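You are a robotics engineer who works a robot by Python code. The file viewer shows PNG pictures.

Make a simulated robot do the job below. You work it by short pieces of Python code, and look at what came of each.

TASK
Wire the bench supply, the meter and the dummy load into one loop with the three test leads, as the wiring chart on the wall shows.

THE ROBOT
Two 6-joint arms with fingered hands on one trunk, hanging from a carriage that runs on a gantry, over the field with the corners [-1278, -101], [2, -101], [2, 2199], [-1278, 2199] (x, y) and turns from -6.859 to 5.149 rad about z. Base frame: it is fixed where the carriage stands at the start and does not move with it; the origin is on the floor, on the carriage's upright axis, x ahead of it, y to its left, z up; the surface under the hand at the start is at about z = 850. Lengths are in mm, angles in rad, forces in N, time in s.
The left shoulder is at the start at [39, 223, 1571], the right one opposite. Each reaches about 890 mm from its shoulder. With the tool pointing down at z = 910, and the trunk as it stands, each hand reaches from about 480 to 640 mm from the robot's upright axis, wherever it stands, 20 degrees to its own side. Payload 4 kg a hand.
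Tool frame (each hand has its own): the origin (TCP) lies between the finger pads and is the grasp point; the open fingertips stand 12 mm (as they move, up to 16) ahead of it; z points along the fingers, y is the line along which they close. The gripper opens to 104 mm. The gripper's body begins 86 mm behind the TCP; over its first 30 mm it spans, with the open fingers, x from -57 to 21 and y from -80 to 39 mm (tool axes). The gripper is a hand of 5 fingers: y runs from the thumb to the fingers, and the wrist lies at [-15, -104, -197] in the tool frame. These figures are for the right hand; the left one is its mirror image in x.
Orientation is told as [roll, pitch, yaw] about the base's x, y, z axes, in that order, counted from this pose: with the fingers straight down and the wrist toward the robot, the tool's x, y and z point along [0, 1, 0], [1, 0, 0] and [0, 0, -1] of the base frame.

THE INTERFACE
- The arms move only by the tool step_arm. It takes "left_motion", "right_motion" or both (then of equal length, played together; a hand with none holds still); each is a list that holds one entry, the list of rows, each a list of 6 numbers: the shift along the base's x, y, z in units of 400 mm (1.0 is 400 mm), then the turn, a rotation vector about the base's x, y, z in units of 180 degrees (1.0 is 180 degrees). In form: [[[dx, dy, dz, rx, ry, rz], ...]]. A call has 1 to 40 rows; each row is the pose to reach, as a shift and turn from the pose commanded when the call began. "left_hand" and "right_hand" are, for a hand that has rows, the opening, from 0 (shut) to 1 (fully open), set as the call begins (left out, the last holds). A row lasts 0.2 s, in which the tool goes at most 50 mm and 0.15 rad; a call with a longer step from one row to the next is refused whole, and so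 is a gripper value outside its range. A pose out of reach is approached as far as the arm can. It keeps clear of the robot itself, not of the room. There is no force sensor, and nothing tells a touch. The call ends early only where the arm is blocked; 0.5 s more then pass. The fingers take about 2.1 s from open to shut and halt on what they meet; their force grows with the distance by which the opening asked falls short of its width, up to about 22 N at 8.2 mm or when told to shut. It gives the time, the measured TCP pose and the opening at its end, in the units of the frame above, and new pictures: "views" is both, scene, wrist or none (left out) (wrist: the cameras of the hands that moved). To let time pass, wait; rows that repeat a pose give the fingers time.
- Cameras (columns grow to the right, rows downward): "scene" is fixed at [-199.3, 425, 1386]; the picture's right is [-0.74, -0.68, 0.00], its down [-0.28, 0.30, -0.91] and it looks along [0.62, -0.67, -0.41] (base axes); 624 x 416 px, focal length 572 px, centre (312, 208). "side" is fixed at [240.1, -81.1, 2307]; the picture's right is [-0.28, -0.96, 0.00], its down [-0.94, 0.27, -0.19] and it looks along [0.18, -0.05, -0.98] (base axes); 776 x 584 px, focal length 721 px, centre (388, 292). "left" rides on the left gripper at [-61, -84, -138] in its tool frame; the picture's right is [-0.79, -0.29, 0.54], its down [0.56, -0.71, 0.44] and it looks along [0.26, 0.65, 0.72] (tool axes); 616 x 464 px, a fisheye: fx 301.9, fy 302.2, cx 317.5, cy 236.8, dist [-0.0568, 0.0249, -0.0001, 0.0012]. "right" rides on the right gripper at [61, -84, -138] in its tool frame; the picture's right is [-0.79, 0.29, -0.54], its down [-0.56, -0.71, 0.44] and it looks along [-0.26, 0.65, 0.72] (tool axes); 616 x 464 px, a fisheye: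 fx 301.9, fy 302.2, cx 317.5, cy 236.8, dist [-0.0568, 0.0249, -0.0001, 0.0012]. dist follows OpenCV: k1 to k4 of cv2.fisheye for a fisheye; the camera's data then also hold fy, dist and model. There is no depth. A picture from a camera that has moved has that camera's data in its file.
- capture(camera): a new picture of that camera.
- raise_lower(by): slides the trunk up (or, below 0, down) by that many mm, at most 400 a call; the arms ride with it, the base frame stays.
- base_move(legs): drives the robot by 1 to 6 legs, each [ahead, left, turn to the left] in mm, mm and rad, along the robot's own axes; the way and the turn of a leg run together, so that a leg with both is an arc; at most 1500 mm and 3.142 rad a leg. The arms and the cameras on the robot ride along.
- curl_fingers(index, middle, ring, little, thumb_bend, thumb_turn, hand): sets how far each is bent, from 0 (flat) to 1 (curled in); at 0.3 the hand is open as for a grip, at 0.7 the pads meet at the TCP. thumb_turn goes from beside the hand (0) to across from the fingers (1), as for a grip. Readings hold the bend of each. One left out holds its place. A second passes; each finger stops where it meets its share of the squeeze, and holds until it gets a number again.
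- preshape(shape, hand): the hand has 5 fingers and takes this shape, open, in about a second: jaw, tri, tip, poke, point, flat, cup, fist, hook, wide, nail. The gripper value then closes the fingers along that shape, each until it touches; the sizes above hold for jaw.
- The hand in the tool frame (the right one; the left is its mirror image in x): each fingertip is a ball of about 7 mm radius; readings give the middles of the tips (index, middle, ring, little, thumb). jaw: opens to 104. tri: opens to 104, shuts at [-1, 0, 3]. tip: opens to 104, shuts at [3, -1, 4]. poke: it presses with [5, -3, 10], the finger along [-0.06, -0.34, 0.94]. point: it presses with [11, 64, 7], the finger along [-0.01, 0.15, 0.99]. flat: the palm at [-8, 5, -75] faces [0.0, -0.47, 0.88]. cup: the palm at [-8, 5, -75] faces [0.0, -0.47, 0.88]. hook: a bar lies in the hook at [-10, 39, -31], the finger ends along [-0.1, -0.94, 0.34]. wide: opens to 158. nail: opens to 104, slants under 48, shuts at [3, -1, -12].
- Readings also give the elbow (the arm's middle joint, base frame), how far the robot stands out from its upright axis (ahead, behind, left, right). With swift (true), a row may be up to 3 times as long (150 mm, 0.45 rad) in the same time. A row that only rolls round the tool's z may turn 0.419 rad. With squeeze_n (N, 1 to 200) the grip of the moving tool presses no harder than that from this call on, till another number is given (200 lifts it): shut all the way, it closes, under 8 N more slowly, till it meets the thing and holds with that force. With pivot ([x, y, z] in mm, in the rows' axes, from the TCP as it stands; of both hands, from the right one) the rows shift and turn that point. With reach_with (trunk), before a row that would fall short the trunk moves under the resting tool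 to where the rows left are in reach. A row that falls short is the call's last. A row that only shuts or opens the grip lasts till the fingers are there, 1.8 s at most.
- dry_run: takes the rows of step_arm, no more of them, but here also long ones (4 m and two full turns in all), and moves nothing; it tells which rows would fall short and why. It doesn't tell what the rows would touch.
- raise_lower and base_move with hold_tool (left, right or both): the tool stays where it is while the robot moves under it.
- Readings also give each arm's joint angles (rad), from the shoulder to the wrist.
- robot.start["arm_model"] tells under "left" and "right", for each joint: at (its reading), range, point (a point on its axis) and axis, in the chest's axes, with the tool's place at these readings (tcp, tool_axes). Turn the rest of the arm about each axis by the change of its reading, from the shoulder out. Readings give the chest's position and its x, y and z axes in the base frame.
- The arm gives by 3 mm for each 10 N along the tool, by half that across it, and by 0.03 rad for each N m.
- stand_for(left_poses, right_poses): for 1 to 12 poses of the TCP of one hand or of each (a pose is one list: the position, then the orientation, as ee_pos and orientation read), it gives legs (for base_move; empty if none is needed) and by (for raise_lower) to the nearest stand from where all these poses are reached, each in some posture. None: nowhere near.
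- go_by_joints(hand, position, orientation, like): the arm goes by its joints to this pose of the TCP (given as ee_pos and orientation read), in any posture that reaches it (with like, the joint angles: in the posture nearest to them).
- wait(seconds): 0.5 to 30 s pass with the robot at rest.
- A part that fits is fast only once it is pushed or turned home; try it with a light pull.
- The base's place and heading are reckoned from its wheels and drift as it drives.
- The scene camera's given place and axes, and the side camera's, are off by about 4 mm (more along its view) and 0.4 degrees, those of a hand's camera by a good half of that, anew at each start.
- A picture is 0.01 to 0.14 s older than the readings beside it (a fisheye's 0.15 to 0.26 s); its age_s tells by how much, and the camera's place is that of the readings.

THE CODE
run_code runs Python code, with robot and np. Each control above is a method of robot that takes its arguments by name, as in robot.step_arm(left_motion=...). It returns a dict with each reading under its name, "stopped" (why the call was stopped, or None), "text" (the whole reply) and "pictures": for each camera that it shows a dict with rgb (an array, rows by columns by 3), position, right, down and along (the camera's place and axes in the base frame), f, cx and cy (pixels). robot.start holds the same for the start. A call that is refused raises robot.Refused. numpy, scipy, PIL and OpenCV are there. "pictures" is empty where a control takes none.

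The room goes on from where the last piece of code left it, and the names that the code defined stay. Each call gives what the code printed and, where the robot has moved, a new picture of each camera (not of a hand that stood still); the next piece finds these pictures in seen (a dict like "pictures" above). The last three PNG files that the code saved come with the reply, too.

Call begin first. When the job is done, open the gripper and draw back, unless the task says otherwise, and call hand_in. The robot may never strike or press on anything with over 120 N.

Request:
begin()

```text
The code runs in /workdir/runs/start0.
time_s: 0.0
left_ee_pos: [641.7, 29.6, 1087.5]
left_orientation: [0.005, 0.0, 0.004]
left_gripper_width: 103.7
left_shape: jaw
left_bend: [0.3, 0.3, 0.3, 0.3, 0.3, 0.98]
left_fingertips: [[-11.1, 58.1, 3.4], [10.2, 58.8, 4.4], [30.3, 58.8, 0.4], [54.4, 55.0, -18.0], [0.4, -59.4, 2.3]]
left_joint angles: [0.536, -0.232, 0.0, 1.091, 2.861, 0.995, -3.009]
left_elbow: [236.2, 145.4, 1299.1]
right_ee_pos: [335.5, -299.6, 1182.3]
right_orientation: [0.0, -0.001, 0.001]
right_gripper_width: 103.7
right_shape: jaw
right_bend: [0.3, 0.3, 0.3, 0.3, 0.3, 0.98]
right_fingertips: [[10.8, 57.0, 3.8], [-10.3, 58.7, 3.8], [-30.7, 60.3, 0.1], [-54.8, 55.2, -17.8], [0.4, -58.7, 2.0]]
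right_joint angles: [-0.389, 0.257, 0.0, 2.48, 0.131, -1.431, 0.202]
right_elbow: [-59.8, -309.5, 1250.4]
trunk travel left (down, up): [-744.0, 56.0]
robot x, y, heading: [-2.7, -0.2, 0.001]
stands out: [719.0, 129.0, 290.0, 371.0]
chest position: [-0.5, 0.0, 1571.1]
chest axes: [[1.0, 0.0, 0.0], [0.0, 1.0, 0.0], [0.0, 0.0, 1.0]]
at 0 s; pictures: scene, right, left, side
```

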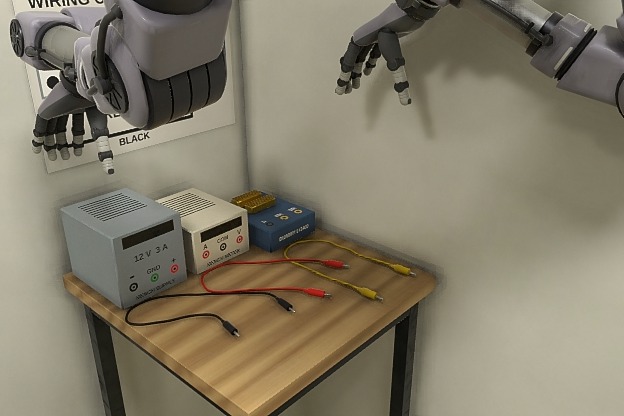

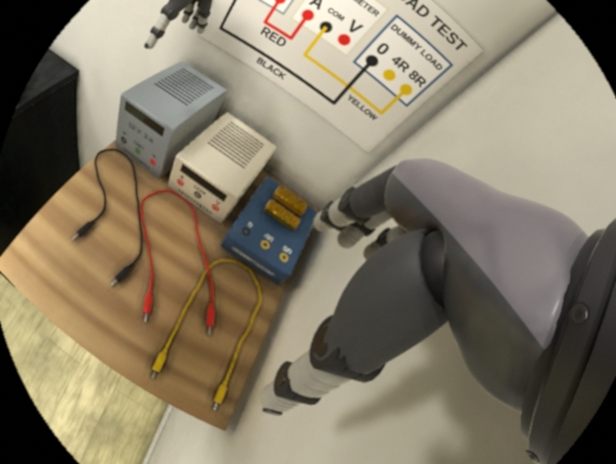

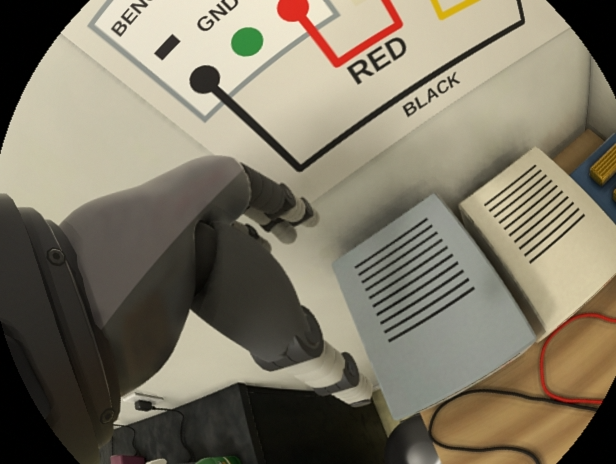

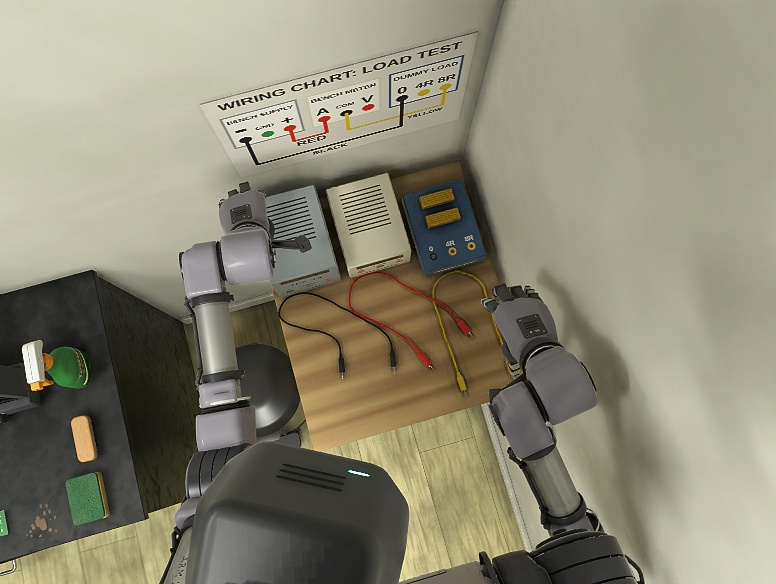

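```python
from PIL import Image
import cv2, os, json
print(robot.start.keys())
P=robot.start['pictures']
for k,v in P.items():
    print(k,{a:(b if a!='rgb' else b.shape) for a,b in v.items()})
def crop(p,box,s,name):
    im=Image.fromarray(p['rgb'] if isinstance(p,dict) else p).crop(box)
    im=im.resize((int(im.width*s),int(im.height*s)),Image.LANCZOS); im.save(name)
crop(P['side'],(190,20,500,190),4,'a.png')
crop(P['scene'],(50,170,450,360),3.5,'b.png')
crop(P['side'],(250,150,530,430),4,'c.png')
print(robot.start['arm_model'])
```

```text
dict_keys(['stopped', 'text', 'time_s', 'left_ee_pos', 'left_orientation', 'left_gripper_width', 'left_shape', 'left_bend', 'left_fingertips', 'left_joint angles', 'left_elbow', 'right_ee_pos', 'right_orientation', 'right_gripper_width', 'right_shape', 'right_bend', 'right_fingertips', 'right_joint angles', 'right_elbow', 'trunk travel left (down, up)', 'robot x, y, heading', 'stands out', 'chest position', 'chest axes', 'pictures', 'arm_model'])
scene {'position': array([-199.3,  425. , 1386. ]), 'right': array([-0.7372, -0.6757,  0.    ]), 'down': array([-0.2763,  0.3015, -0.9126]), 'along': array([ 0.6166, -0.6727, -0.409 ]), 'f': 571.5, 'cx': 312.0, 'cy': 208.0, 'age_s': 0.136, 'rgb': (416, 624, 3)}
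right {'position': array([ 253. , -238.9, 1320.5]), 'right': array([ 0.2888, -0.7882,  0.5435]), 'down': array([-0.7052, -0.559 , -0.4362]), 'along': array([ 0.6476, -0.2572, -0.7173]), 'f': 301.9, 'cx': 317.5, 'cy': 236.8, 'fy': 302.2, 'dist': array([-0.0568,  0.0249, -0.0001,  0.0012]), 'model': 'fisheye', 'age_s': 0.238, 'rgb': (464, 616, 3)}
left {'position': array([ 558.2,  -31.6, 1223.8]), 'right': array([-0.2849, -0.7886, -0.5449]), 'down': array([-0.7084,  0.5562, -0.4345]), 'along': array([ 0.6457,  0.2622, -0.7172]), 'f': 301.9, 'cx': 317.5, 'cy': 236.8, 'fy': 302.2, 'dist': array([-0.0568,  0.0249, -0.0001,  0.0012]), 'model': 'fisheye', 'age_s': 0.166, 'rgb': (464, 616, 3)}
side {'position': array([ 240.1,  -81.1, 2307. ]), 'right': array([-0.2758, -0.9612,  0.    ]), 'down': array([-0.9433,  0.2706, -0.192 ]), 'along': array([ 0.1846, -0.0529, -0.9814]), 'f': 721.4, 'cx': 388.0, 'cy': 292.0, 'age_s': 0.107, 'rgb': (584, 776, 3)}
{'left': {'at': [0.53547, -0.23143, 0.0, 1.09013, 2.8599, 0.99484, -3.0086], 'range': [[-1.15192, 2.96706], [-0.40143, 2.56563], [0.0, 0.0], [0.03491, 2.51327], [-2.86234, 2.86234], [-2.00713, 2.00713], [-3.00197, 3.00197]], 'point': [[40.0, 152.4, 0.0], [40.0, 223.0, 0.0], [91.3, 199.3, -86.4], [236.9, 144.1, -272.6], [336.3, 127.5, -295.8], [538.4, 43.1, -287.2], [571.5, 43.4, -331.1]], 'axis': [[0.0, -1.0, 0.0], [0.86, 0.0, 0.5102], [0.0, 0.0, 0.0], [-0.117, -0.9734, 0.1972], [-0.9922, 0.106, -0.0654], [0.1005, 0.9915, 0.0824], [-0.602, -0.0054, 0.7985]], 'slides': [False, False, False, False, False, False, False], 'tcp': [643.0, 29.2, -484.5], 'tool_axes': [[-0.0054, 1.0, 0.0026], [1.0, 0.0054, 0.0003], [0.0002, 0.0026, -1.0]]}, 'right': {'at': [-0.38903, 0.25656, 0.0, 2.48029, 0.13142, -1.43169, 0.20298], 'range': [[-1.15192, 2.96706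], [-0.40143, 2.56563], [0.0, 0.0], [0.03491, 2.51327], [-2.86234, 2.86234], [-2.00713, 2.00713], [-3.00197, 3.00197]], 'point': [[40.0, -152.3, 0.0], [40.0, -223.0, 0.0], [2.1, -249.2, -92.4], [-58.3, -310.3, -319.5], [41.8, -295.2, -298.4], [232.1, -314.4, -191.3], [265.2, -314.4, -235.3]], 'axis': [[0.0, -1.0, 0.0], [-0.9253, 0.0, 0.3794], [0.0, 0.0, 0.0], [0.0962, -0.9673, 0.2347], [0.8578, 0.2002, 0.4733], [0.1615, -0.9794, 0.1215], [0.6021, 0.0002, -0.7984]], 'slides': [False, False, False, False, False, False, False], 'tcp': [336.6, -299.4, -388.6], 'tool_axes': [[-0.0006, 1.0, -0.0001], [1.0, 0.0006, 0.0003], [0.0003, -0.0001, -1.0]]}}
at 0 s; pictures: a.png, b.png, c.png
```

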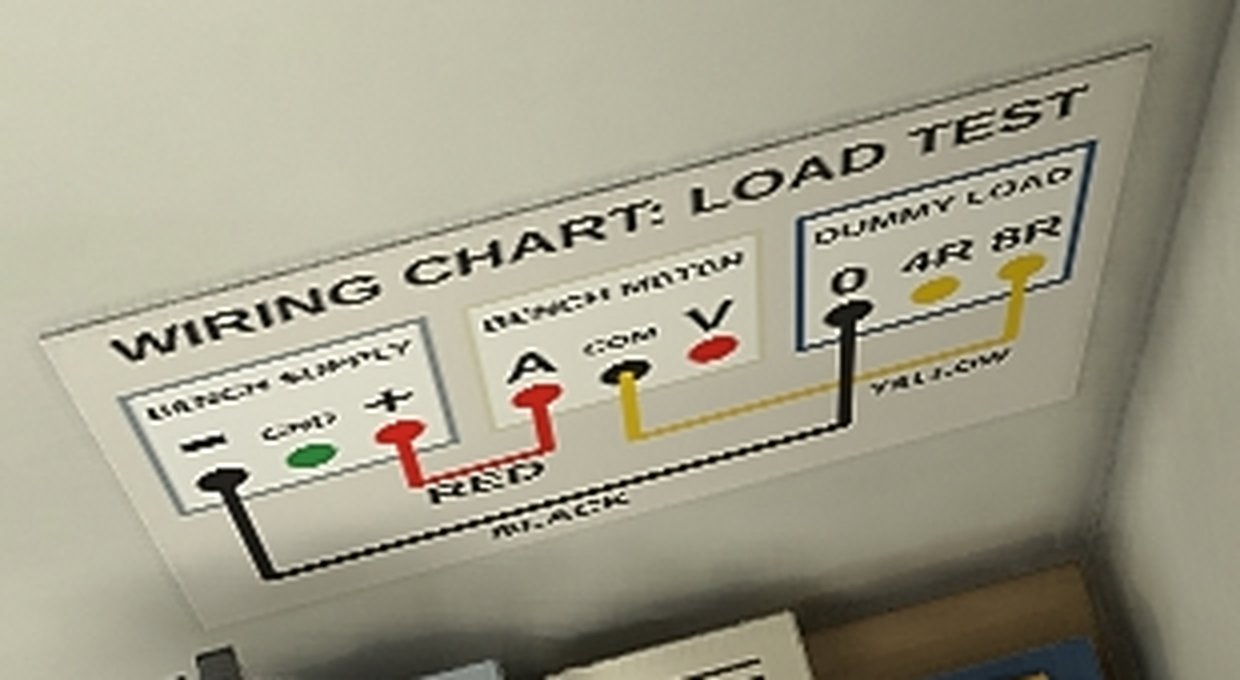

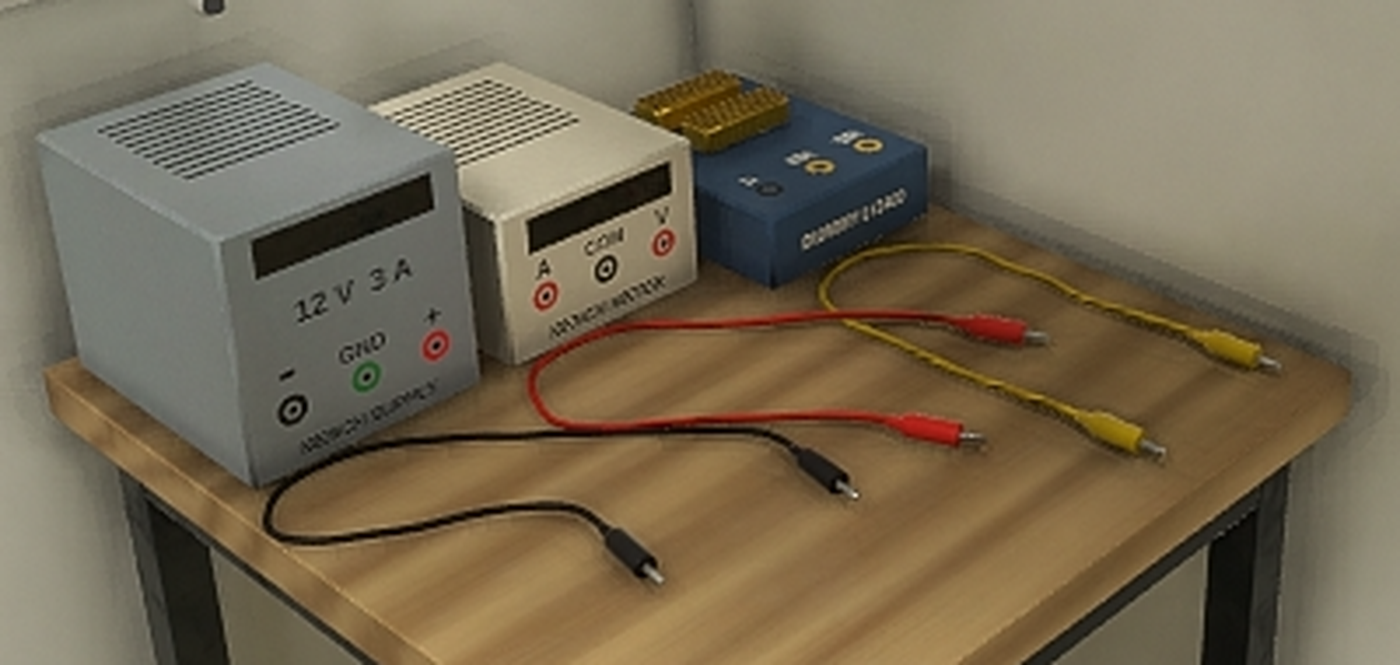

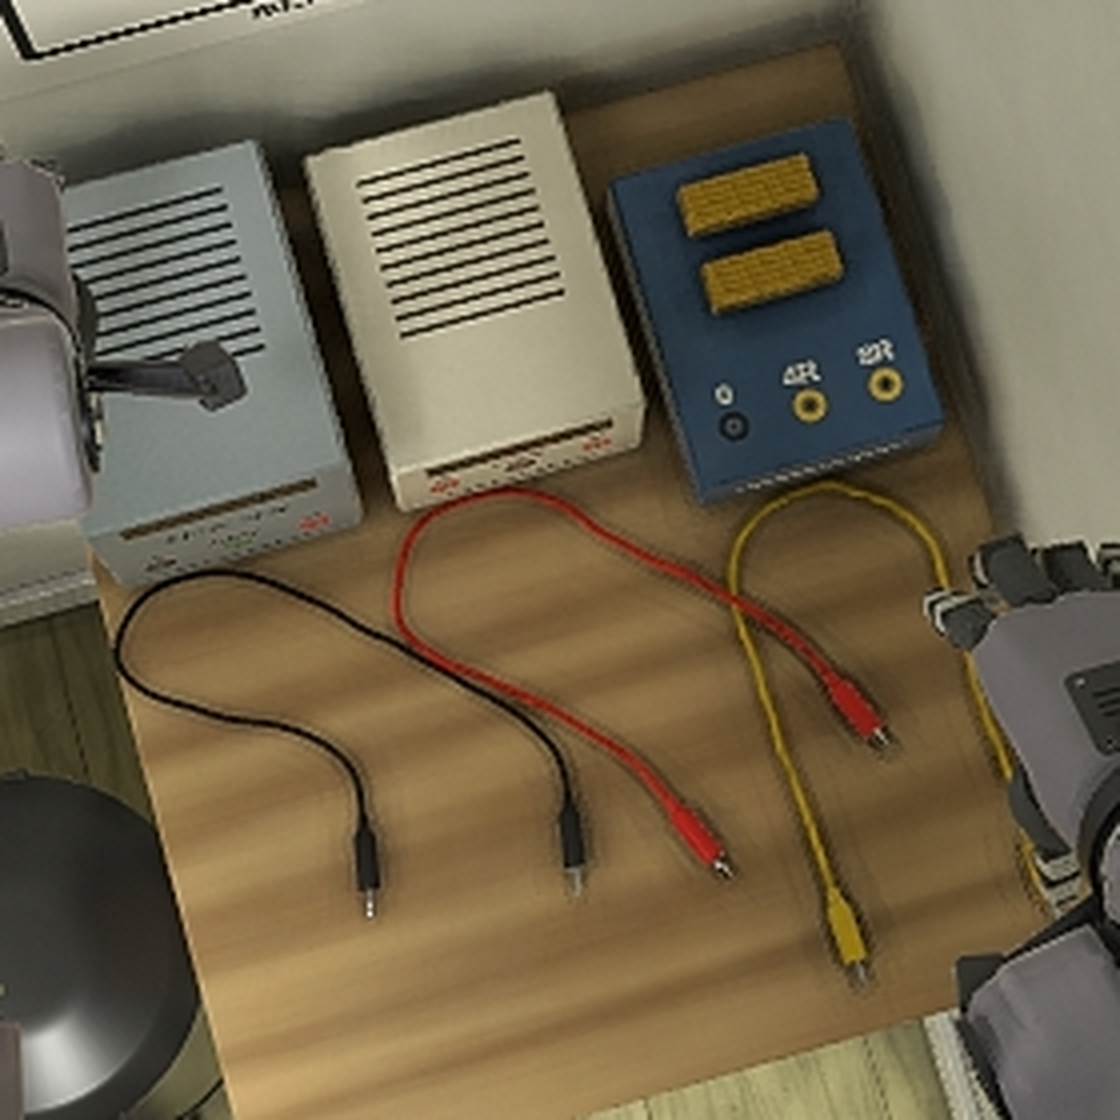

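```python
from scipy.spatial.transform import Rotation as Rot
from scipy.optimize import least_squares
np.set_printoptions(precision=2,suppress=True,linewidth=160)
def camR(p): return np.array([p['right'],p['down'],p['along']],float)
def ray(p,uv):
    u,v=uv
    if p.get('model')=='fisheye':
        x=(u-p['cx'])/p['f']; y=(v-p['cy'])/p['fy']; rd=np.hypot(x,y); th=rd; k=p['dist']
        for _ in range(20):
            th=rd/(1+k[0]*th**2+k[1]*th**4+k[2]*th**6+k[3]*th**8)
        d=np.array([np.sin(th)*x/max(rd,1e-9),np.sin(th)*y/max(rd,1e-9),np.cos(th)])
    else:
        d=np.array([(u-p['cx'])/p['f'],(v-p['cy'])/p['f'],1.0])
    d=camR(p).T@d
    return np.array(p['position'],float),d/np.linalg.norm(d)
def proj(p,X):
    X=np.atleast_2d(np.array(X,float)); c=(X-p['position'])@camR(p).T
    if p.get('model')=='fisheye':
        r=np.hypot(c[:,0],c[:,1]); th=np.arctan2(r,c[:,2]); k=p['dist']
        rd=th*(1+k[0]*th**2+k[1]*th**4+k[2]*th**6+k[3]*th**8)
        o=np.stack([p['cx']+p['f']*rd*c[:,0]/np.maximum(r,1e-9),p['cy']+p['fy']*rd*c[:,1]/np.maximum(r,1e-9)],1)
    else:
        o=np.stack([p['cx']+p['f']*c[:,0]/c[:,2],p['cy']+p['f']*c[:,1]/c[:,2]],1)
    return o[0] if len(o)==1 else o
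def tri(obs):
    A=np.zeros((3,3));b=np.zeros(3)
    for p,uv in obs:
        o,d=ray(p,uv);M=np.eye(3)-np.outer(d,d);A+=M;b+=M@o
    X=np.linalg.solve(A,b)
    return X,[np.round(proj(p,X)-np.array(uv),1).tolist() for p,uv in obs]
def onz(p,uv,z):
    o,d=ray(p,uv);return o+d*(z-o[2])/d[2]
def sc(u,v): return (50+u/3.5-.5,170+v/3.5-.5)
def sd(u,v): return (250+u/4-.5,150+v/4-.5)
pts={'S-':((292,410),(160,564)),'S+':((436,345),(314,522)),'MA':((545,295),(444,485)),'MC':((606,268),(520,464)),'MV':((664,242),(597,443)),
'L0':((768,188),(733,426)),'L4':((820,166),(810,404)),'L8':((868,145),(885,384)),
'b1tip':((662,581),(369,916)),'b1back':((612,533),(364,828)),'b2tip':((857,498),(575,893)),'b2back':((803,453),(570,808)),
'r1tip':((984,441),(730,877)),'r1back':((900,425),(677,810)),'r2tip':((1046,339),(886,748)),'r2back':((965,323),(835,680)),
'y1tip':((1165,456),(860,985)),'y1back':((1090,420),(836,900)),
'Stopfr':((455,152),(340,462)),'Sbotfr':((480,385),(360,524)),'Sbackr':((266,63),(255,142)),'Mtopfr':((692,137),(643,402)),'Mtopfl':((497,216),(394,468)),'Mbackr':((503,63),(551,92)),
'Ltopfr':((927,146),(941,420)),'Ltopfl':((771,217),(699,490)),'Lbotfl':((773,289),(703,505))}
for k,(a,b) in pts.items():
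    print(k,*tri([(P['scene'],sc(*a)),(P['side'],sd(*b))]))
for uv in [(1352,372),(45,372)]: print(onz(P['scene'],sc(*uv),850))
print(onz(P['scene'],(437,277),850),onz(P['side'],(313,451),850),onz(P['side'],sd(838,42),850))
crop(P['right'],(0,40,340,440),3,'a.png')
```

```text
S- [564.88  30.64 882.2 ] [[-0.9, 0.0], [0.7, 0.2]]
S+ [563.92 -49.6  883.47] [[-1.0, 0.0], [0.7, 0.3]]
MA [ 564.1  -117.63  884.2 ] [[-0.9, 0.0], [0.7, 0.3]]
MC [ 563.7  -157.67  884.56] [[-1.0, 0.0], [0.8, 0.4]]
MV [ 563.34 -198.08  884.94] [[-1.0, 0.0], [0.7, 0.4]]
L0 [ 550.06 -264.82  898.35] [[-0.8, 0.0], [0.6, 0.3]]
L4 [ 550.1  -305.61  897.96] [[-0.9, 0.0], [0.7, 0.4]]
L8 [ 549.5  -344.91  898.27] [[-0.9, 0.0], [0.7, 0.5]]
b1tip [367.16 -23.66 853.88] [[-1.9, 0.0], [1.2, 0.6]]
b1back [410.92 -32.52 853.3 ] [[-1.5, 0.0], [1.0, 0.5]]
b2tip [ 349.3  -126.27  853.32] [[-2.0, -0.0], [1.4, 0.8]]
b2back [ 391.9  -134.84  854.94] [[-1.2, 0.0], [0.8, 0.5]]
r1tip [ 336.15 -202.6   853.76] [[-1.4, 0.0], [0.9, 0.6]]
r1back [ 376.26 -186.41  853.23] [[-1.1, 0.0], [0.8, 0.5]]
r2tip [ 376.12 -297.75  854.55] [[-1.7, 0.0], [1.2, 0.9]]
r2back [ 417.66 -282.26  854.79] [[-0.9, 0.0], [0.7, 0.4]]
y1tip [ 265.23 -250.46  853.5 ] [[-2.4, 0.0], [1.6, 1.2]]
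y1back [ 309.75 -250.74  854.55] [[-1.8, 0.0], [1.2, 0.9]]
Stopfr [565.5  -71.98 981.19] [[-1.6, -0.1], [1.3, 0.5]]
Sbotfr [563.52 -71.74 850.62] [[-1.2, 0.0], [0.9, 0.4]]
Sbackr [731.03 -71.89 982.25] [[0.0, 0.0], [-0.1, -0.0]]
Mtopfr [ 563.84 -221.39  940.09] [[-1.3, -0.0], [1.1, 0.6]]
Mtopfl [566.97 -95.05 937.42] [[-0.8, 0.0], [0.6, 0.3]]
Mbackr [ 731.25 -221.57  937.52] [[-0.6, -0.0], [0.5, 0.3]]
Ltopfr [ 523.36 -366.83  898.31] [[-1.2, 0.0], [1.0, 0.7]]
Ltopfl [ 522.48 -239.61  898.72] [[-1.3, 0.0], [1.0, 0.6]]
Lbotfl [ 524.88 -243.53  851.61] [[-0.5, 0.0], [0.3, 0.2]]
[ 240.23 -386.7   850.  ]
[739.4   70.83 850.  ]
[ 236.37 -384.49  850.  ] [247.74  70.72 850.  ] [ 748.3  -384.45  850.  ]
at 0 s; pictures: a.png
```

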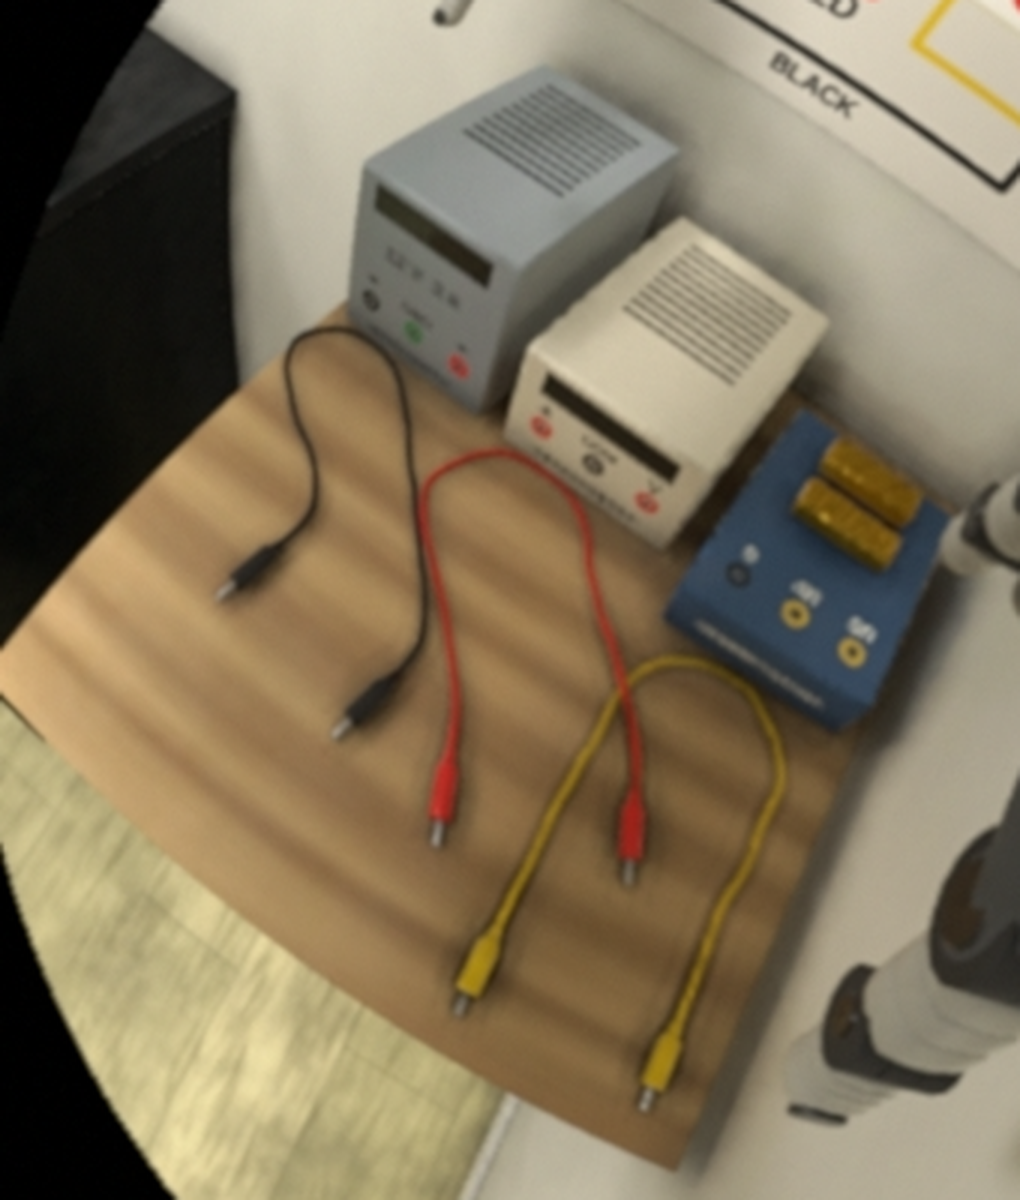

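```python
import time
AM=robot.start['arm_model']
R0=np.array([[0,1,0],[1,0,0],[0,0,-1.]]).T
def o2R(o): return Rot.from_euler('xyz',o).as_matrix()@R0
def R2o(R): return Rot.from_matrix(R@R0.T).as_euler('xyz')
def rv(v): return cv2.Rodrigues(np.array(v,float))[0]
def fk(h,q,full=False):
    m=AM[h];R=np.eye(3);t=np.zeros(3);pts=[];axs=[]
    for i in range(7):
        p=np.array(m['point'][i]);a=np.array(m['axis'][i])
        pts.append(R@p+t);axs.append(R@a)
        if i==2: continue
        Ri=rv(a/np.linalg.norm(a)*(q[i]-m['at'][i]))
        t=t+R@(p-Ri@p);R=R@Ri
    T=np.array(m['tool_axes']).T
    U,_,V=np.linalg.svd(T);T=U@V
    if full: return R@np.array(m['tcp'])+t,R@T,np.array(pts),np.array(axs)
    return R@np.array(m['tcp'])+t,R@T
IDX=[0,1,3,4,5,6]
def ik(h,p,R,q0,chest,n=60):
    cp,ch=np.array(chest[:3],float),chest[3];C=rv([0,0,ch])
    p=C.T@(np.array(p)-cp);R=C.T@R
    q=np.array(q0,float);rg=np.array(AM[h]['range'])
    for it in range(n):
        t,T,pts,axs=fk(h,q,True)
        e=np.r_[(p-t)/300,Rot.from_matrix(R@T.T).as_rotvec()]
        if np.linalg.norm(e)<1e-4: break
        J=np.array([np.r_[np.cross(axs[i],t-pts[i])/300,axs[i]] for i in IDX]).T
        dq=J.T@np.linalg.solve(J@J.T+1e-3*np.eye(6),e)
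        s=np.abs(dq).max()
        if s>0.4:dq*=0.4/s
        q[IDX]+=dq;q=np.clip(q,rg[:,0],rg[:,1])
    return q,np.linalg.norm(e)
def margin(h,q):
    rg=np.array(AM[h]['range']);return np.minimum(q-rg[:,0],rg[:,1]-q)[IDX].min()
def armpts(h,q,chest):
    t,T,pts,axs=fk(h,q,True);C=rv([0,0,chest[3]]);return pts@C.T+np.array(chest[:3])
S=robot.start
for h in('left','right'):
    t,T=fk(h,S[h+'_joint angles']);print(t+S['chest position'],R2o(T),S[h+'_ee_pos'])
    t,T,pts,axs=fk(h,[0,0,0,0,0,0,0],True);print(t,T,pts,axs)
print(ik('left',[450,30,1100],R0,[.5,-.2,0,1.1,0,-1,0],[0,0,1571,0]))
print(onz(P['scene'],sc(1280,368),854),onz(P['scene'],sc(1205,340),854))
```

```text
[ 642.83   28.63 1087.42] [ 0. -0.  0.] [641.7, 29.6, 1087.5]
[   4.65  270.77 -873.42] [[-0.   0.8 -0.6]
 [ 1.   0.  -0. ]
 [-0.  -0.6 -0.8]] [[  40.    152.4     0.  ]
 [  40.    223.      0.  ]
 [  40.03  222.98 -103.24]
 [  70.25  223.02 -344.08]
 [  39.93  223.08 -442.95]
 [  39.91  285.76 -652.98]
 [  39.91  285.76 -707.96]] [[ 0. -1.  0.]
 [ 1.  0. -0.]
 [ 0.  0.  0.]
 [-0. -1. -0.]
 [-0. -0.  1.]
 [ 0. -1. -0.]
 [-0. -0.  1.]]
[ 336.23 -299.63 1182.52] [-0. -0.  0.] [335.5, -299.6, 1182.3]
[   4.63 -270.45 -873.59] [[-0.   0.8 -0.6]
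 [ 1.   0.   0. ]
 [ 0.  -0.6 -0.8]] [[  40.   -152.3     0.  ]
 [  40.   -223.      0.  ]
 [  39.98 -223.   -103.25]
 [  70.23 -222.97 -344.17]
 [  39.95 -222.93 -443.04]
 [  40.   -285.45 -653.15]
 [  39.93 -285.44 -708.21]] [[ 0. -1.  0.]
 [-1.  0.  0.]
 [ 0.  0.  0.]
 [-0. -1. -0.]
 [-0.  0. -1.]
 [ 0. -1. -0.]
 [-0.  0. -1.]]
(array([-0.08, -0.4 ,  0.  ,  1.81, -0.76, -1.01, -0.22]), np.float64(0.8543935878616351))
[ 266.46 -359.01  854.  ] [ 311.64 -356.59  854.  ]
at 0 s; pictures: none, as the robot has not moved
```

```python
Z=[[[0,0,0,0,0,0]]]
ims=[]
for shp in ['tip','nail','tri']:
    r=robot.preshape(shape=shp,hand='right')
    print(shp,r['right_bend'],r['right_fingertips'])
    for g in (0.3,0.1):
        r=robot.step_arm(right_motion=Z,right_hand=g,views='both')
        print(' ',g,r['right_gripper_width'],r['right_bend'],r['right_fingertips'],list(r['pictures']))
    a=cv2.resize(r['pictures']['scene']['rgb'][0:140,320:460],None,fx=464/140,fy=464/140,interpolation=cv2.INTER_CUBIC)
    ims.append(np.hstack([a,r['pictures']['right']['rgb']]))
Image.fromarray(np.vstack(ims)).save('a.png')
print(r['text'])
```

```text
tip [0.32, 0.9, 0.92, 0.92, 0.3, 0.98] [[11.1, 56.2, 3.0], [-9.6, -2.2, -42.9], [-26.3, -6.5, -50.1], [-41.6, -11.1, -55.4], [0.4, -58.7, 2.0]]
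  0.3 29.6 [0.58, 0.93, 0.95, 0.96, 0.58, 1.0] [[6.8, 21.9, 4.4], [-10.0, -4.2, -47.3], [-25.9, -6.9, -55.4], [-41.6, -9.4, -61.6], [-0.9, -23.7, 2.9]] ['scene', 'right']
  0.1 9.3 [0.66, 0.93, 0.95, 0.96, 0.66, 1.0] [[6.3, 11.1, 3.9], [-10.0, -4.2, -47.3], [-25.9, -6.9, -55.4], [-42.2, -10.1, -60.5], [0.0, -13.6, 3.4]] ['scene', 'right']
nail [0.31, 0.93, 0.95, 0.96, 0.31, 0.98] [[11.2, 56.9, 4.2], [-10.0, -4.2, -47.3], [-25.9, -6.9, -55.4], [-41.5, -9.9, -62.2], [-0.7, -58.1, 1.6]]
  0.3 31.6 [0.7, 0.93, 0.95, 0.96, 0.5, 1.0] [[7.7, 21.8, -11.5], [-10.0, -4.2, -47.3], [-25.9, -6.9, -55.4], [-41.5, -9.9, -62.2], [1.1, -23.4, -12.7]] ['scene', 'right']
  0.1 9.7 [0.74, 0.93, 0.95, 0.97, 0.5, 1.0] [[7.1, 10.3, -11.6], [-10.2, -4.2, -48.4], [-26.2, -6.8, -56.4], [-41.5, -9.9, -62.2], [0.2, -12.8, -13.2]] ['scene', 'right']
tri [0.31, 0.34, 0.95, 0.96, 0.33, 0.98] [[12.1, 58.1, 2.9], [-10.2, 54.5, 4.0], [-26.3, -7.2, -55.7], [-41.5, -9.9, -62.2], [1.2, -57.1, 2.2]]
  0.3 30.8 [0.59, 0.59, 0.95, 0.96, 0.58, 1.0] [[7.1, 20.8, 4.2], [-9.9, 22.4, 4.0], [-26.4, -6.9, -56.1], [-41.3, -9.3, -62.0], [0.5, -21.1, 3.3]] ['scene', 'right']
  0.1 11.5 [0.66, 0.66, 0.95, 0.96, 0.66, 1.0] [[7.9, 11.8, 4.0], [-10.3, 13.5, 2.9], [-26.4, -6.9, -56.1], [-42.7, -9.9, -62.4], [-0.1, -13.4, 3.1]] ['scene', 'right']
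time_s: 13.4
left_ee_pos: [641.7, 29.6, 1087.6]
left_orientation: [0.003, 0.0, 0.004]
left_gripper_width: 103.7
left_shape: jaw
left_bend: [0.3, 0.3, 0.3, 0.3, 0.3, 0.98]
left_fingertips: [[-11.1, 58.1, 3.4], [10.2, 58.8, 4.4], [30.3, 58.8, 0.4], [54.4, 55.0, -18.0], [0.4, -59.4, 2.3]]
left_joint angles: [0.536, -0.232, 0.0, 1.091, 2.861, 0.995, -3.009]
left_elbow: [236.2, 145.4, 1299.1]
right_ee_pos: [335.5, -299.6, 1182.3]
right_orientation: [0.0, -0.001, 0.001]
right_gripper_width: 11.5
right_shape: tri
right_bend: [0.66, 0.66, 0.95, 0.96, 0.66, 1.0]
right_fingertips: [[7.9, 11.8, 4.0], [-10.3, 13.5, 2.9], [-26.4, -6.9, -56.1], [-42.7, -9.9, -62.4], [-0.1, -13.4, 3.1]]
right_joint angles: [-0.389, 0.257, 0.0, 2.48, 0.131, -1.431, 0.202]
right_elbow: [-59.8, -309.5, 1250.4]
right joints allow a turn about the tool's z of: [0.524, -1.92]
trunk travel left (down, up): [-744.0, 56.0]
robot x, y, heading: [-2.7, -0.2, 0.001]
stands out: [719.0, 129.0, 290.0, 371.0]
chest position: [-0.5, 0.0, 1571.1]
chest axes: [[1.0, 0.0, 0.0], [0.0, 1.0, 0.0], [0.0, 0.0, 1.0]]
at 13 s; pictures: scene, right, side, a.png
```

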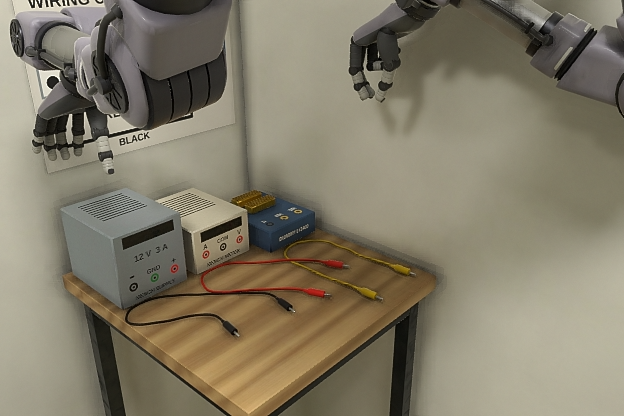

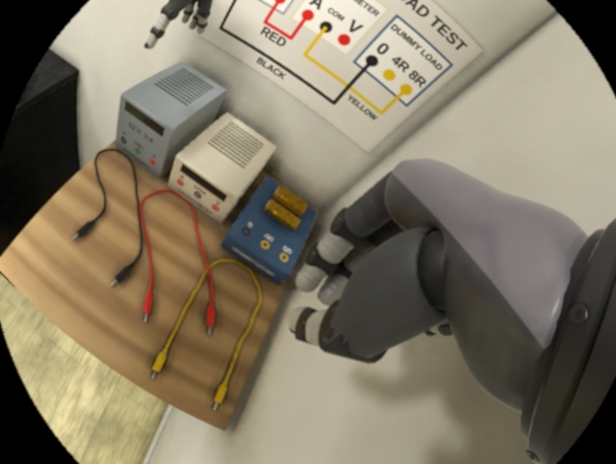

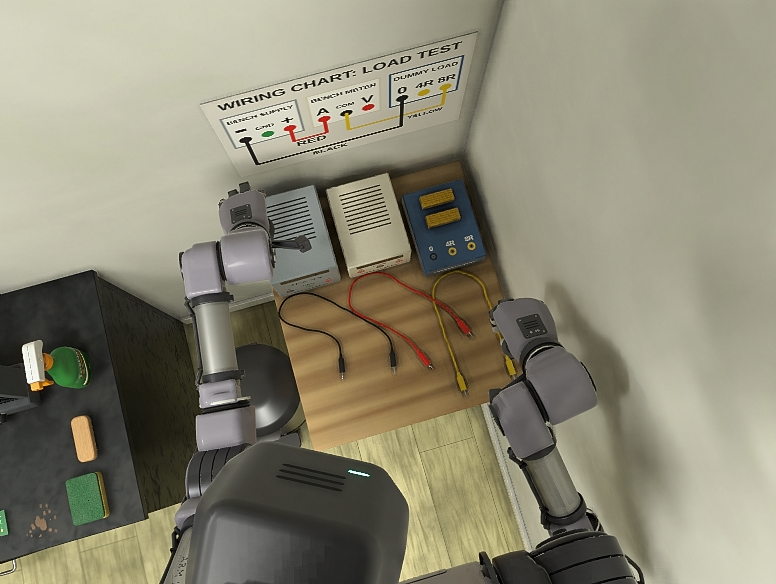

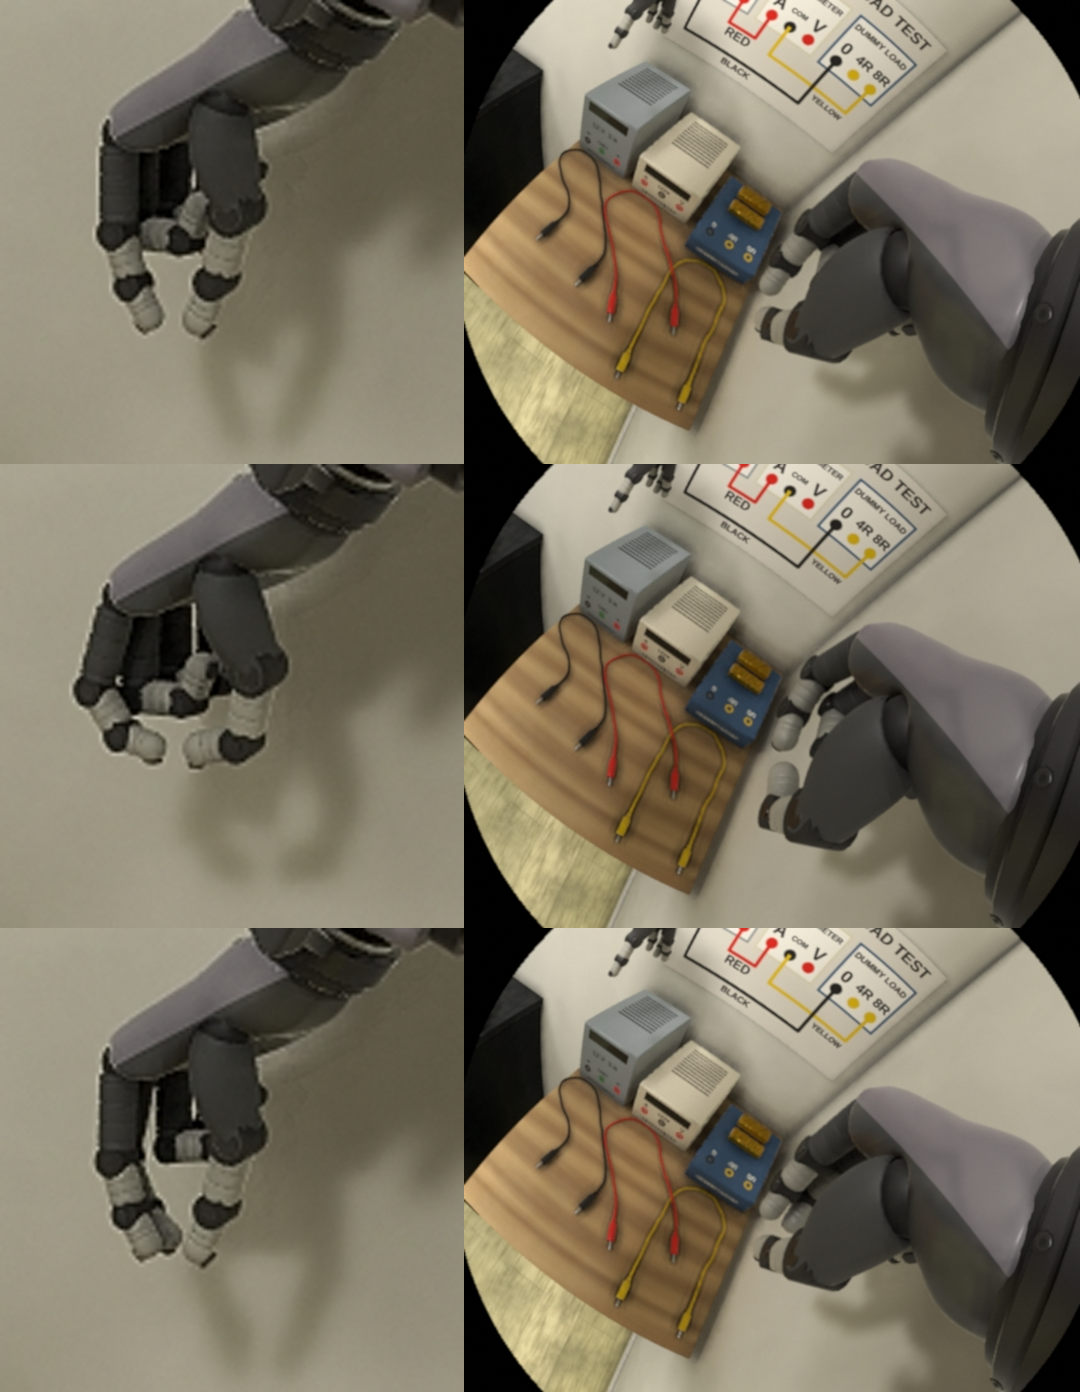

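```python
def unit(v): v=np.array(v,float);return v/np.linalg.norm(v)
def gripR(h,d,up,a,side=1):
    # d pin direction, up: direction (perp to d) from plug toward hand, a tilt (rad), side=+1 pin on index side
    d=unit(d);up=np.array(up,float);up=unit(up-d*(up@d))
    s=side*(1 if h=='right' else -1)
    z=np.sin(a)*d-np.cos(a)*up; x=s*(np.cos(a)*d+np.sin(a)*up)
    return np.array([x,np.cross(z,x),z]).T
BOX=[((564,-73,850),(732,55,982)),((564,-222,850),(732,-94,940)),((523,-368,850),(690,-240,898)),((600,-340,898),(680,-268,915)),((238,-386,820),(748,72,850))]
def sdf(X):
    X=np.atleast_2d(X);d=np.minimum(X[:,1]+395,755-X[:,0])
    for lo,hi in BOX:
        lo=np.array(lo);hi=np.array(hi);q=np.abs(X-(lo+hi)/2)-(hi-lo)/2
        d=np.minimum(d,np.linalg.norm(np.maximum(q,0),axis=1)+np.minimum(q.max(1),0))
    return d
def spheres(h,q,chest):
    t,T,pts,axs=fk(h,q,True);C=rv([0,0,chest[3]]);c=np.array(chest[:3],float)
    s=1 if h=='right' else -1
    L=[]
    def cap(a,b,r,n=4):
        for k in np.linspace(0,1,n):L.append([*(a+(b-a)*k),r])
    cap(pts[1],pts[3],65)
    f=axs[4]*np.sign(axs[4]@(pts[5]-pts[4]));w=pts[4]+f*((pts[5]-pts[4])@f)
    cap(pts[3],pts[4],60,2);cap(pts[4],w,48);cap(w,pts[5]+unit(pts[5]-w)*5,55,2)
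    cap(pts[5],t+T@np.array([-15*s,-50,-125]),50,3)
    L.append([*(t+T@np.array([61*s,-84,-138])),25])
    L.append([*(t+T@np.array([-18*s,0,-90])),40])
    L=np.array(L);L[:,:3]=L[:,:3]@C.T+c
    return L
def clear(h,q,chest):
    L=spheres(h,q,chest);return (sdf(L[:,:3])-L[:,3]).min()
def iks(h,p,R,chest):
    out=[]
    for q5,q6 in((0,-1.2),(1.5,-1.2),(-1.5,-1.2),(1.5,1.2),(-1.5,1.2),(0,1.2)):
        for q7 in(-1.5,1.5):
            q,e=ik(h,p,R,[.2,.2,0,1.4,q5,q6,q7],chest,40)
            if e<2e-3 and not any(np.abs(q-o).max()<.1 for o in out): out.append(q)
    return out
a=np.radians(12);U=[0,0,1]
PL={'b1':([395,-29,856],[-.98,.2,0]),'b2':([377,-132,856],[-.98,.2,0]),'r1':([362,-192,856],[-.93,-.37,0]),'r2':([403,-288,856],[-.94,-.35,0]),'y1':([295,-250,856],[-1,0,0]),'y2':([296,-357,856],[-1,-.05,0])}
SK={'S-':[564,30.6,884],'S+':[564,-49.6,884],'MA':[564,-117.6,884],'MC':[564,-157.7,884],'L0':[550,-265,898],'L8':[550,-345,898]}
def tryp(h,p,R,chest,seeds):
    best=(-9,None,None)
    for s in seeds:
        q,e=ik(h,p,R,s,chest,30)
        if e<2e-3:
            m=margin(h,q);c=clear(h,q,chest);sc_=min(m,c/100+.15)
            if sc_>best[0]:best=(sc_,q,c)
    return best
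t0=time.time()
for h,chs in(('right',[(0,y,1500,hd) for y in(0,150,300) for hd in(-.6,0,.4)]),('left',[(0,y,1500,hd) for y in(-100,50) for hd in(-1.3,-.9,-.5)])):
    for ch in chs:
        s=''
        T={k:(v[0],gripR(h,v[1],U,a)) for k,v in PL.items()}
        T.update({k:(np.array(SK[k])-[20,0,0],gripR(h,[1,0,0],U,a)) for k in('S-','S+','MA','MC')})
        for k,(p,R) in T.items():
            b=tryp(h,p,R,ch,[[.2,.2,0,1.2,0,-1,1.5],[.2,.2,0,1.2,0,-1,-1.5]])
            s+=' %s:%5.2f'%(k,b[0]) if b[1] is not None else ' %s:  -  '%k
        print(h,ch,s)
print(time.time()-t0)
```

```text
right (0, 0, 1500, -0.6)  b1:  -   b2:  -   r1:  -   r2:  -   y1:-0.03 y2:  -   S-:  -   S+:  -   MA:  -   MC:  -  
right (0, 0, 1500, 0)  b1: 0.14 b2: 0.34 r1: 0.26 r2:-0.16 y1:-0.03 y2:-1.08 S-:  -   S+:  -   MA: 0.03 MC: 0.07
right (0, 0, 1500, 0.4)  b1: 0.47 b2: 0.37 r1: 0.33 r2:-0.16 y1:-0.65 y2:-1.08 S-: 0.09 S+: 0.18 MA: 0.28 MC: 0.34
right (0, 150, 1500, -0.6)  b1:  -   b2:  -   r1:  -   r2:  -   y1:  -   y2:  -   S-:  -   S+:  -   MA:  -   MC:  -  
right (0, 150, 1500, 0)  b1: 0.44 b2: 0.50 r1: 0.27 r2:  -   y1:-0.03 y2:  -   S-: 0.03 S+: 0.13 MA: 0.23 MC: 0.30
right (0, 150, 1500, 0.4)  b1: 0.65 b2: 0.65 r1: 0.51 r2:  -   y1:-0.03 y2:-1.07 S-: 0.28 S+: 0.29 MA: 0.29 MC: 0.38
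right (0, 300, 1500, -0.6)  b1:  -   b2:  -   r1:  -   r2:  -   y1:  -   y2:  -   S-:  -   S+:  -   MA:  -   MC:  -  
right (0, 300, 1500, 0)  b1: 0.50 b2:  -   r1:  -   r2:  -   y1:  -   y2:  -   S-: 0.23 S+: 0.29 MA: 0.29 MC: 0.38
right (0, 300, 1500, 0.4)  b1: 0.65 b2: 0.65 r1:  -   r2:  -   y1:  -   y2:  -   S-: 0.31 S+: 0.29 MA: 0.29 MC: 0.38
left (0, -100, 1500, -1.3)  b1: 0.16 b2: 0.32 r1: 0.38 r2: 0.64 y1: 0.52 y2: 0.15 S-:  -   S+:  -   MA: 0.05 MC: 0.09
left (0, -100, 1500, -0.9)  b1: 0.59 b2: 0.65 r1: 0.50 r2: 0.41 y1: 0.32 y2: 0.15 S-: 0.29 S+: 0.31 MA: 0.32 MC: 0.33
left (0, -100, 1500, -0.5)  b1: 0.57 b2: 0.39 r1: 0.21 r2: 0.11 y1: 0.05 y2:  -   S-: 0.29 S+: 0.25 MA: 0.16 MC: 0.12
left (0, 50, 1500, -1.3)  b1: 0.45 b2: 0.65 r1: 0.53 r2: 0.55 y1: 0.42 y2: 0.15 S-: 0.05 S+: 0.12 MA: 0.15 MC: 0.15
left (0, 50, 1500, -0.9)  b1: 0.65 b2: 0.46 r1: 0.24 r2: 0.23 y1: 0.12 y2: 0.06 S-: 0.29 S+: 0.31 MA: 0.24 MC:  -  
left (0, 50, 1500, -0.5)  b1: 0.32 b2: 0.14 r1:  -   r2:  -   y1:  -   y2:  -   S-: 0.16 S+:  -   MA:  -   MC:  -  
6.408910512924194
at 13 s; pictures: none, as the robot has not moved
```

```python
X,e=tri([(P['side'],(95,270)),(P['right'],(78,70)),(P['left'],(243,384))]);print('cab corner',X,e)
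zc=X[2]
print(onz(P['side'],(148,517),zc),onz(P['side'],(0,562),zc))
print('spray',onz(P['side'],(70,367),zc),onz(P['side'],(35,362),zc+200))
# wall corner in scene
for uv in [(243,10),(247,185)]:
    o,d=ray(P['scene'],uv);print('corner ray',[o+d*(x-o[0])/d[0] for x in(750,760,770)])
for uv in [(503,5),(487,80),(470,140)]:
    o,d=ray(P['side'],uv);print('corner ray side',[o+d*(x-o[0])/d[0] for x in(750,760,770)])
print('chart',tri([(P['scene'],(48,173)),(P['side'],(190+203/4,20+627/4))]),tri([(P['scene'],(235,124)),(P['side'],(190+1078/4,20+398/4))]))
print('base board',[onz(P['side'],uv,z) for uv in[(484,410),(492,407)] for z in (0,80)])
print('round',[onz(P['side'],(262,385),z) for z in(400,600)])
crop(P['side'],(430,330,630,584),4,'a.png');crop(P['side'],(0,240,330,584),3,'b.png')
```

```text
cab corner [757.74 444.84 748.07] [[0.3, 0.9], [1.3, 1.4], [-2.9, 0.4]]
[213.37 444.81 748.07] [210.33 755.68 748.07]
spray [564.08 539.97 748.07] [549.96 521.84 948.07]
corner ray [array([ 750.  , -399.02, 1276.04]), array([ 760.  , -407.7 , 1274.88]), array([ 770.  , -416.38, 1273.72])]
corner ray [array([ 750.  , -386.11,  889.35]), array([ 760.  , -394.65,  884.12]), array([ 770.  , -403.2 ,  878.89])]
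corner ray side [array([ 750.  , -391.22, 1412.53]), array([ 760.  , -397.31, 1394.99]), array([ 770.  , -403.39, 1377.45])]
corner ray side [array([ 750.  , -399.01, 1194.53]), array([ 760.  , -405.25, 1172.71]), array([ 770.  , -411.48, 1150.89])]
corner ray side [array([ 750.  , -398.59,  943.99]), array([ 760.  , -404.81,  917.25]), array([ 770.  , -411.04,  890.52])]
chart (array([ 762.41,   51.7 , 1037.75]), [[-0.6, -0.0], [0.4, 0.1]]) (array([ 760.13, -369.61, 1037.22]), [[0.3, 0.1], [-0.3, -0.1]])
base board [array([ 225.53, -392.14,    0.  ]), array([ 226.03, -381.35,   80.  ]), array([ 227.48, -419.25,    0.  ]), array([ 227.92, -407.52,   80.  ])]
round [array([450.8 , 202.95, 400.  ]), array([428.7 , 173.16, 600.  ])]
at 13 s; pictures: a.png, b.png
```

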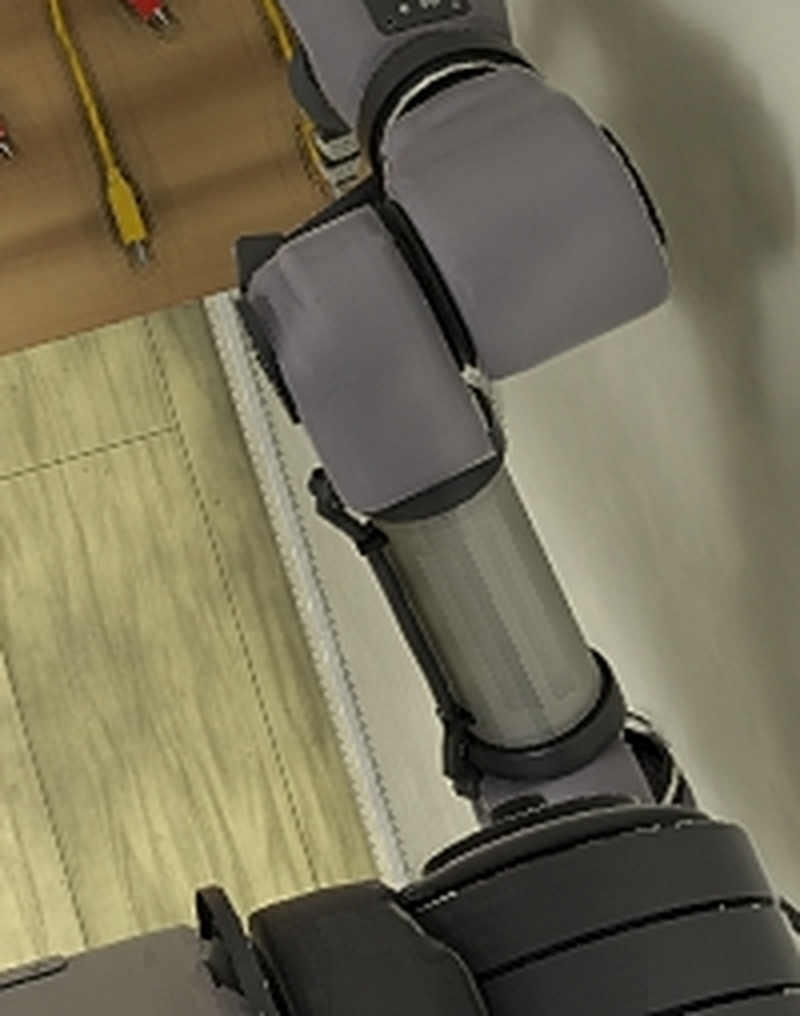

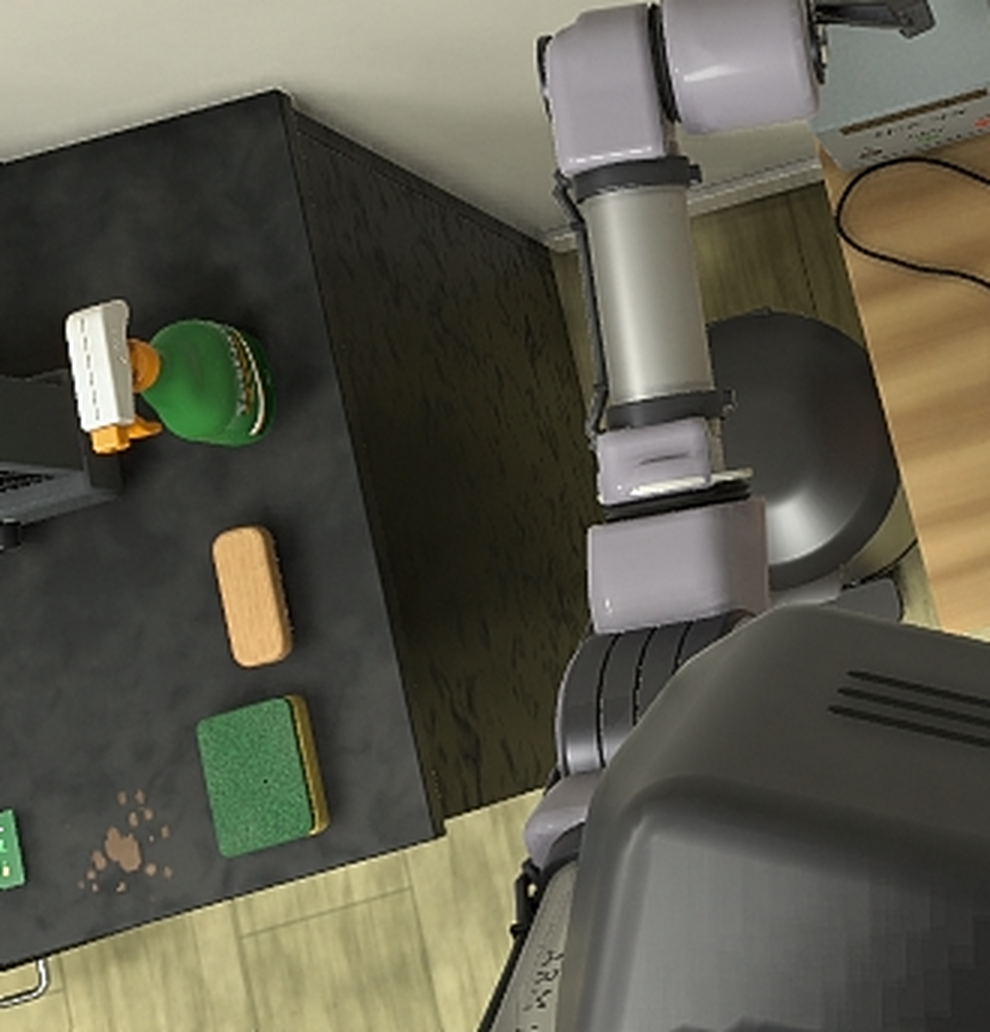

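```python
BOX.append(((213,445,0),(760,1500,750)));BOX.append(((490,480,750),(620,600,1020)))
def sdf(X):
    X=np.atleast_2d(X);d=np.minimum(X[:,1]+402,758-X[:,0])
    for lo,hi in BOX:
        lo=np.array(lo);hi=np.array(hi);q=np.abs(X-(lo+hi)/2)-(hi-lo)/2
        d=np.minimum(d,np.linalg.norm(np.maximum(q,0),axis=1)+np.minimum(q.max(1),0))
    return d
ST={}
def upd(r):
    ST.update({k:v for k,v in r.items() if k!='pictures'})
    if r.get('stopped'): print('STOPPED',r['stopped'])
    return r
def chest():
    ax=ST['chest axes'][0];return [*ST['chest position'],ST['robot x, y, heading'][2]]
def pose(h): return np.array(ST[h+'_ee_pos'],float),o2R(ST[h+'_orientation'])
def show(*hs):
    for h in hs or('left','right'):
        print(h,ST[h+'_ee_pos'],ST[h+'_orientation'],'w',ST[h+'_gripper_width'],'q',ST[h+'_joint angles'])
    print('chest',chest(),'t',ST['time_s'])
upd(robot.base_move(legs=[[-250,100,0]]));show()
q=[0.1,0.1,0,1.9,0,-1.0,0]
t,T=fk('left',q);print(t+chest()[:3],R2o(T))
```

```text
left [390.5, 122.7, 1086.7] [0.004, 0.001, -0.006] w 103.7 q [0.536, -0.232, 0.0, 1.091, 2.861, 0.995, -3.009]
right [80.6, -202.7, 1182.3] [-0.001, 0.001, -0.011] w 10.9 q [-0.389, 0.257, 0.0, 2.48, 0.131, -1.431, 0.202]
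chest [-252.5, 101.1, 1570.6, -0.008] t 15.6
[ 311.21  415.25 1190.37] [ 0.11 -0.35 -0.03]
at 16 s; pictures: scene, right, left, side
```

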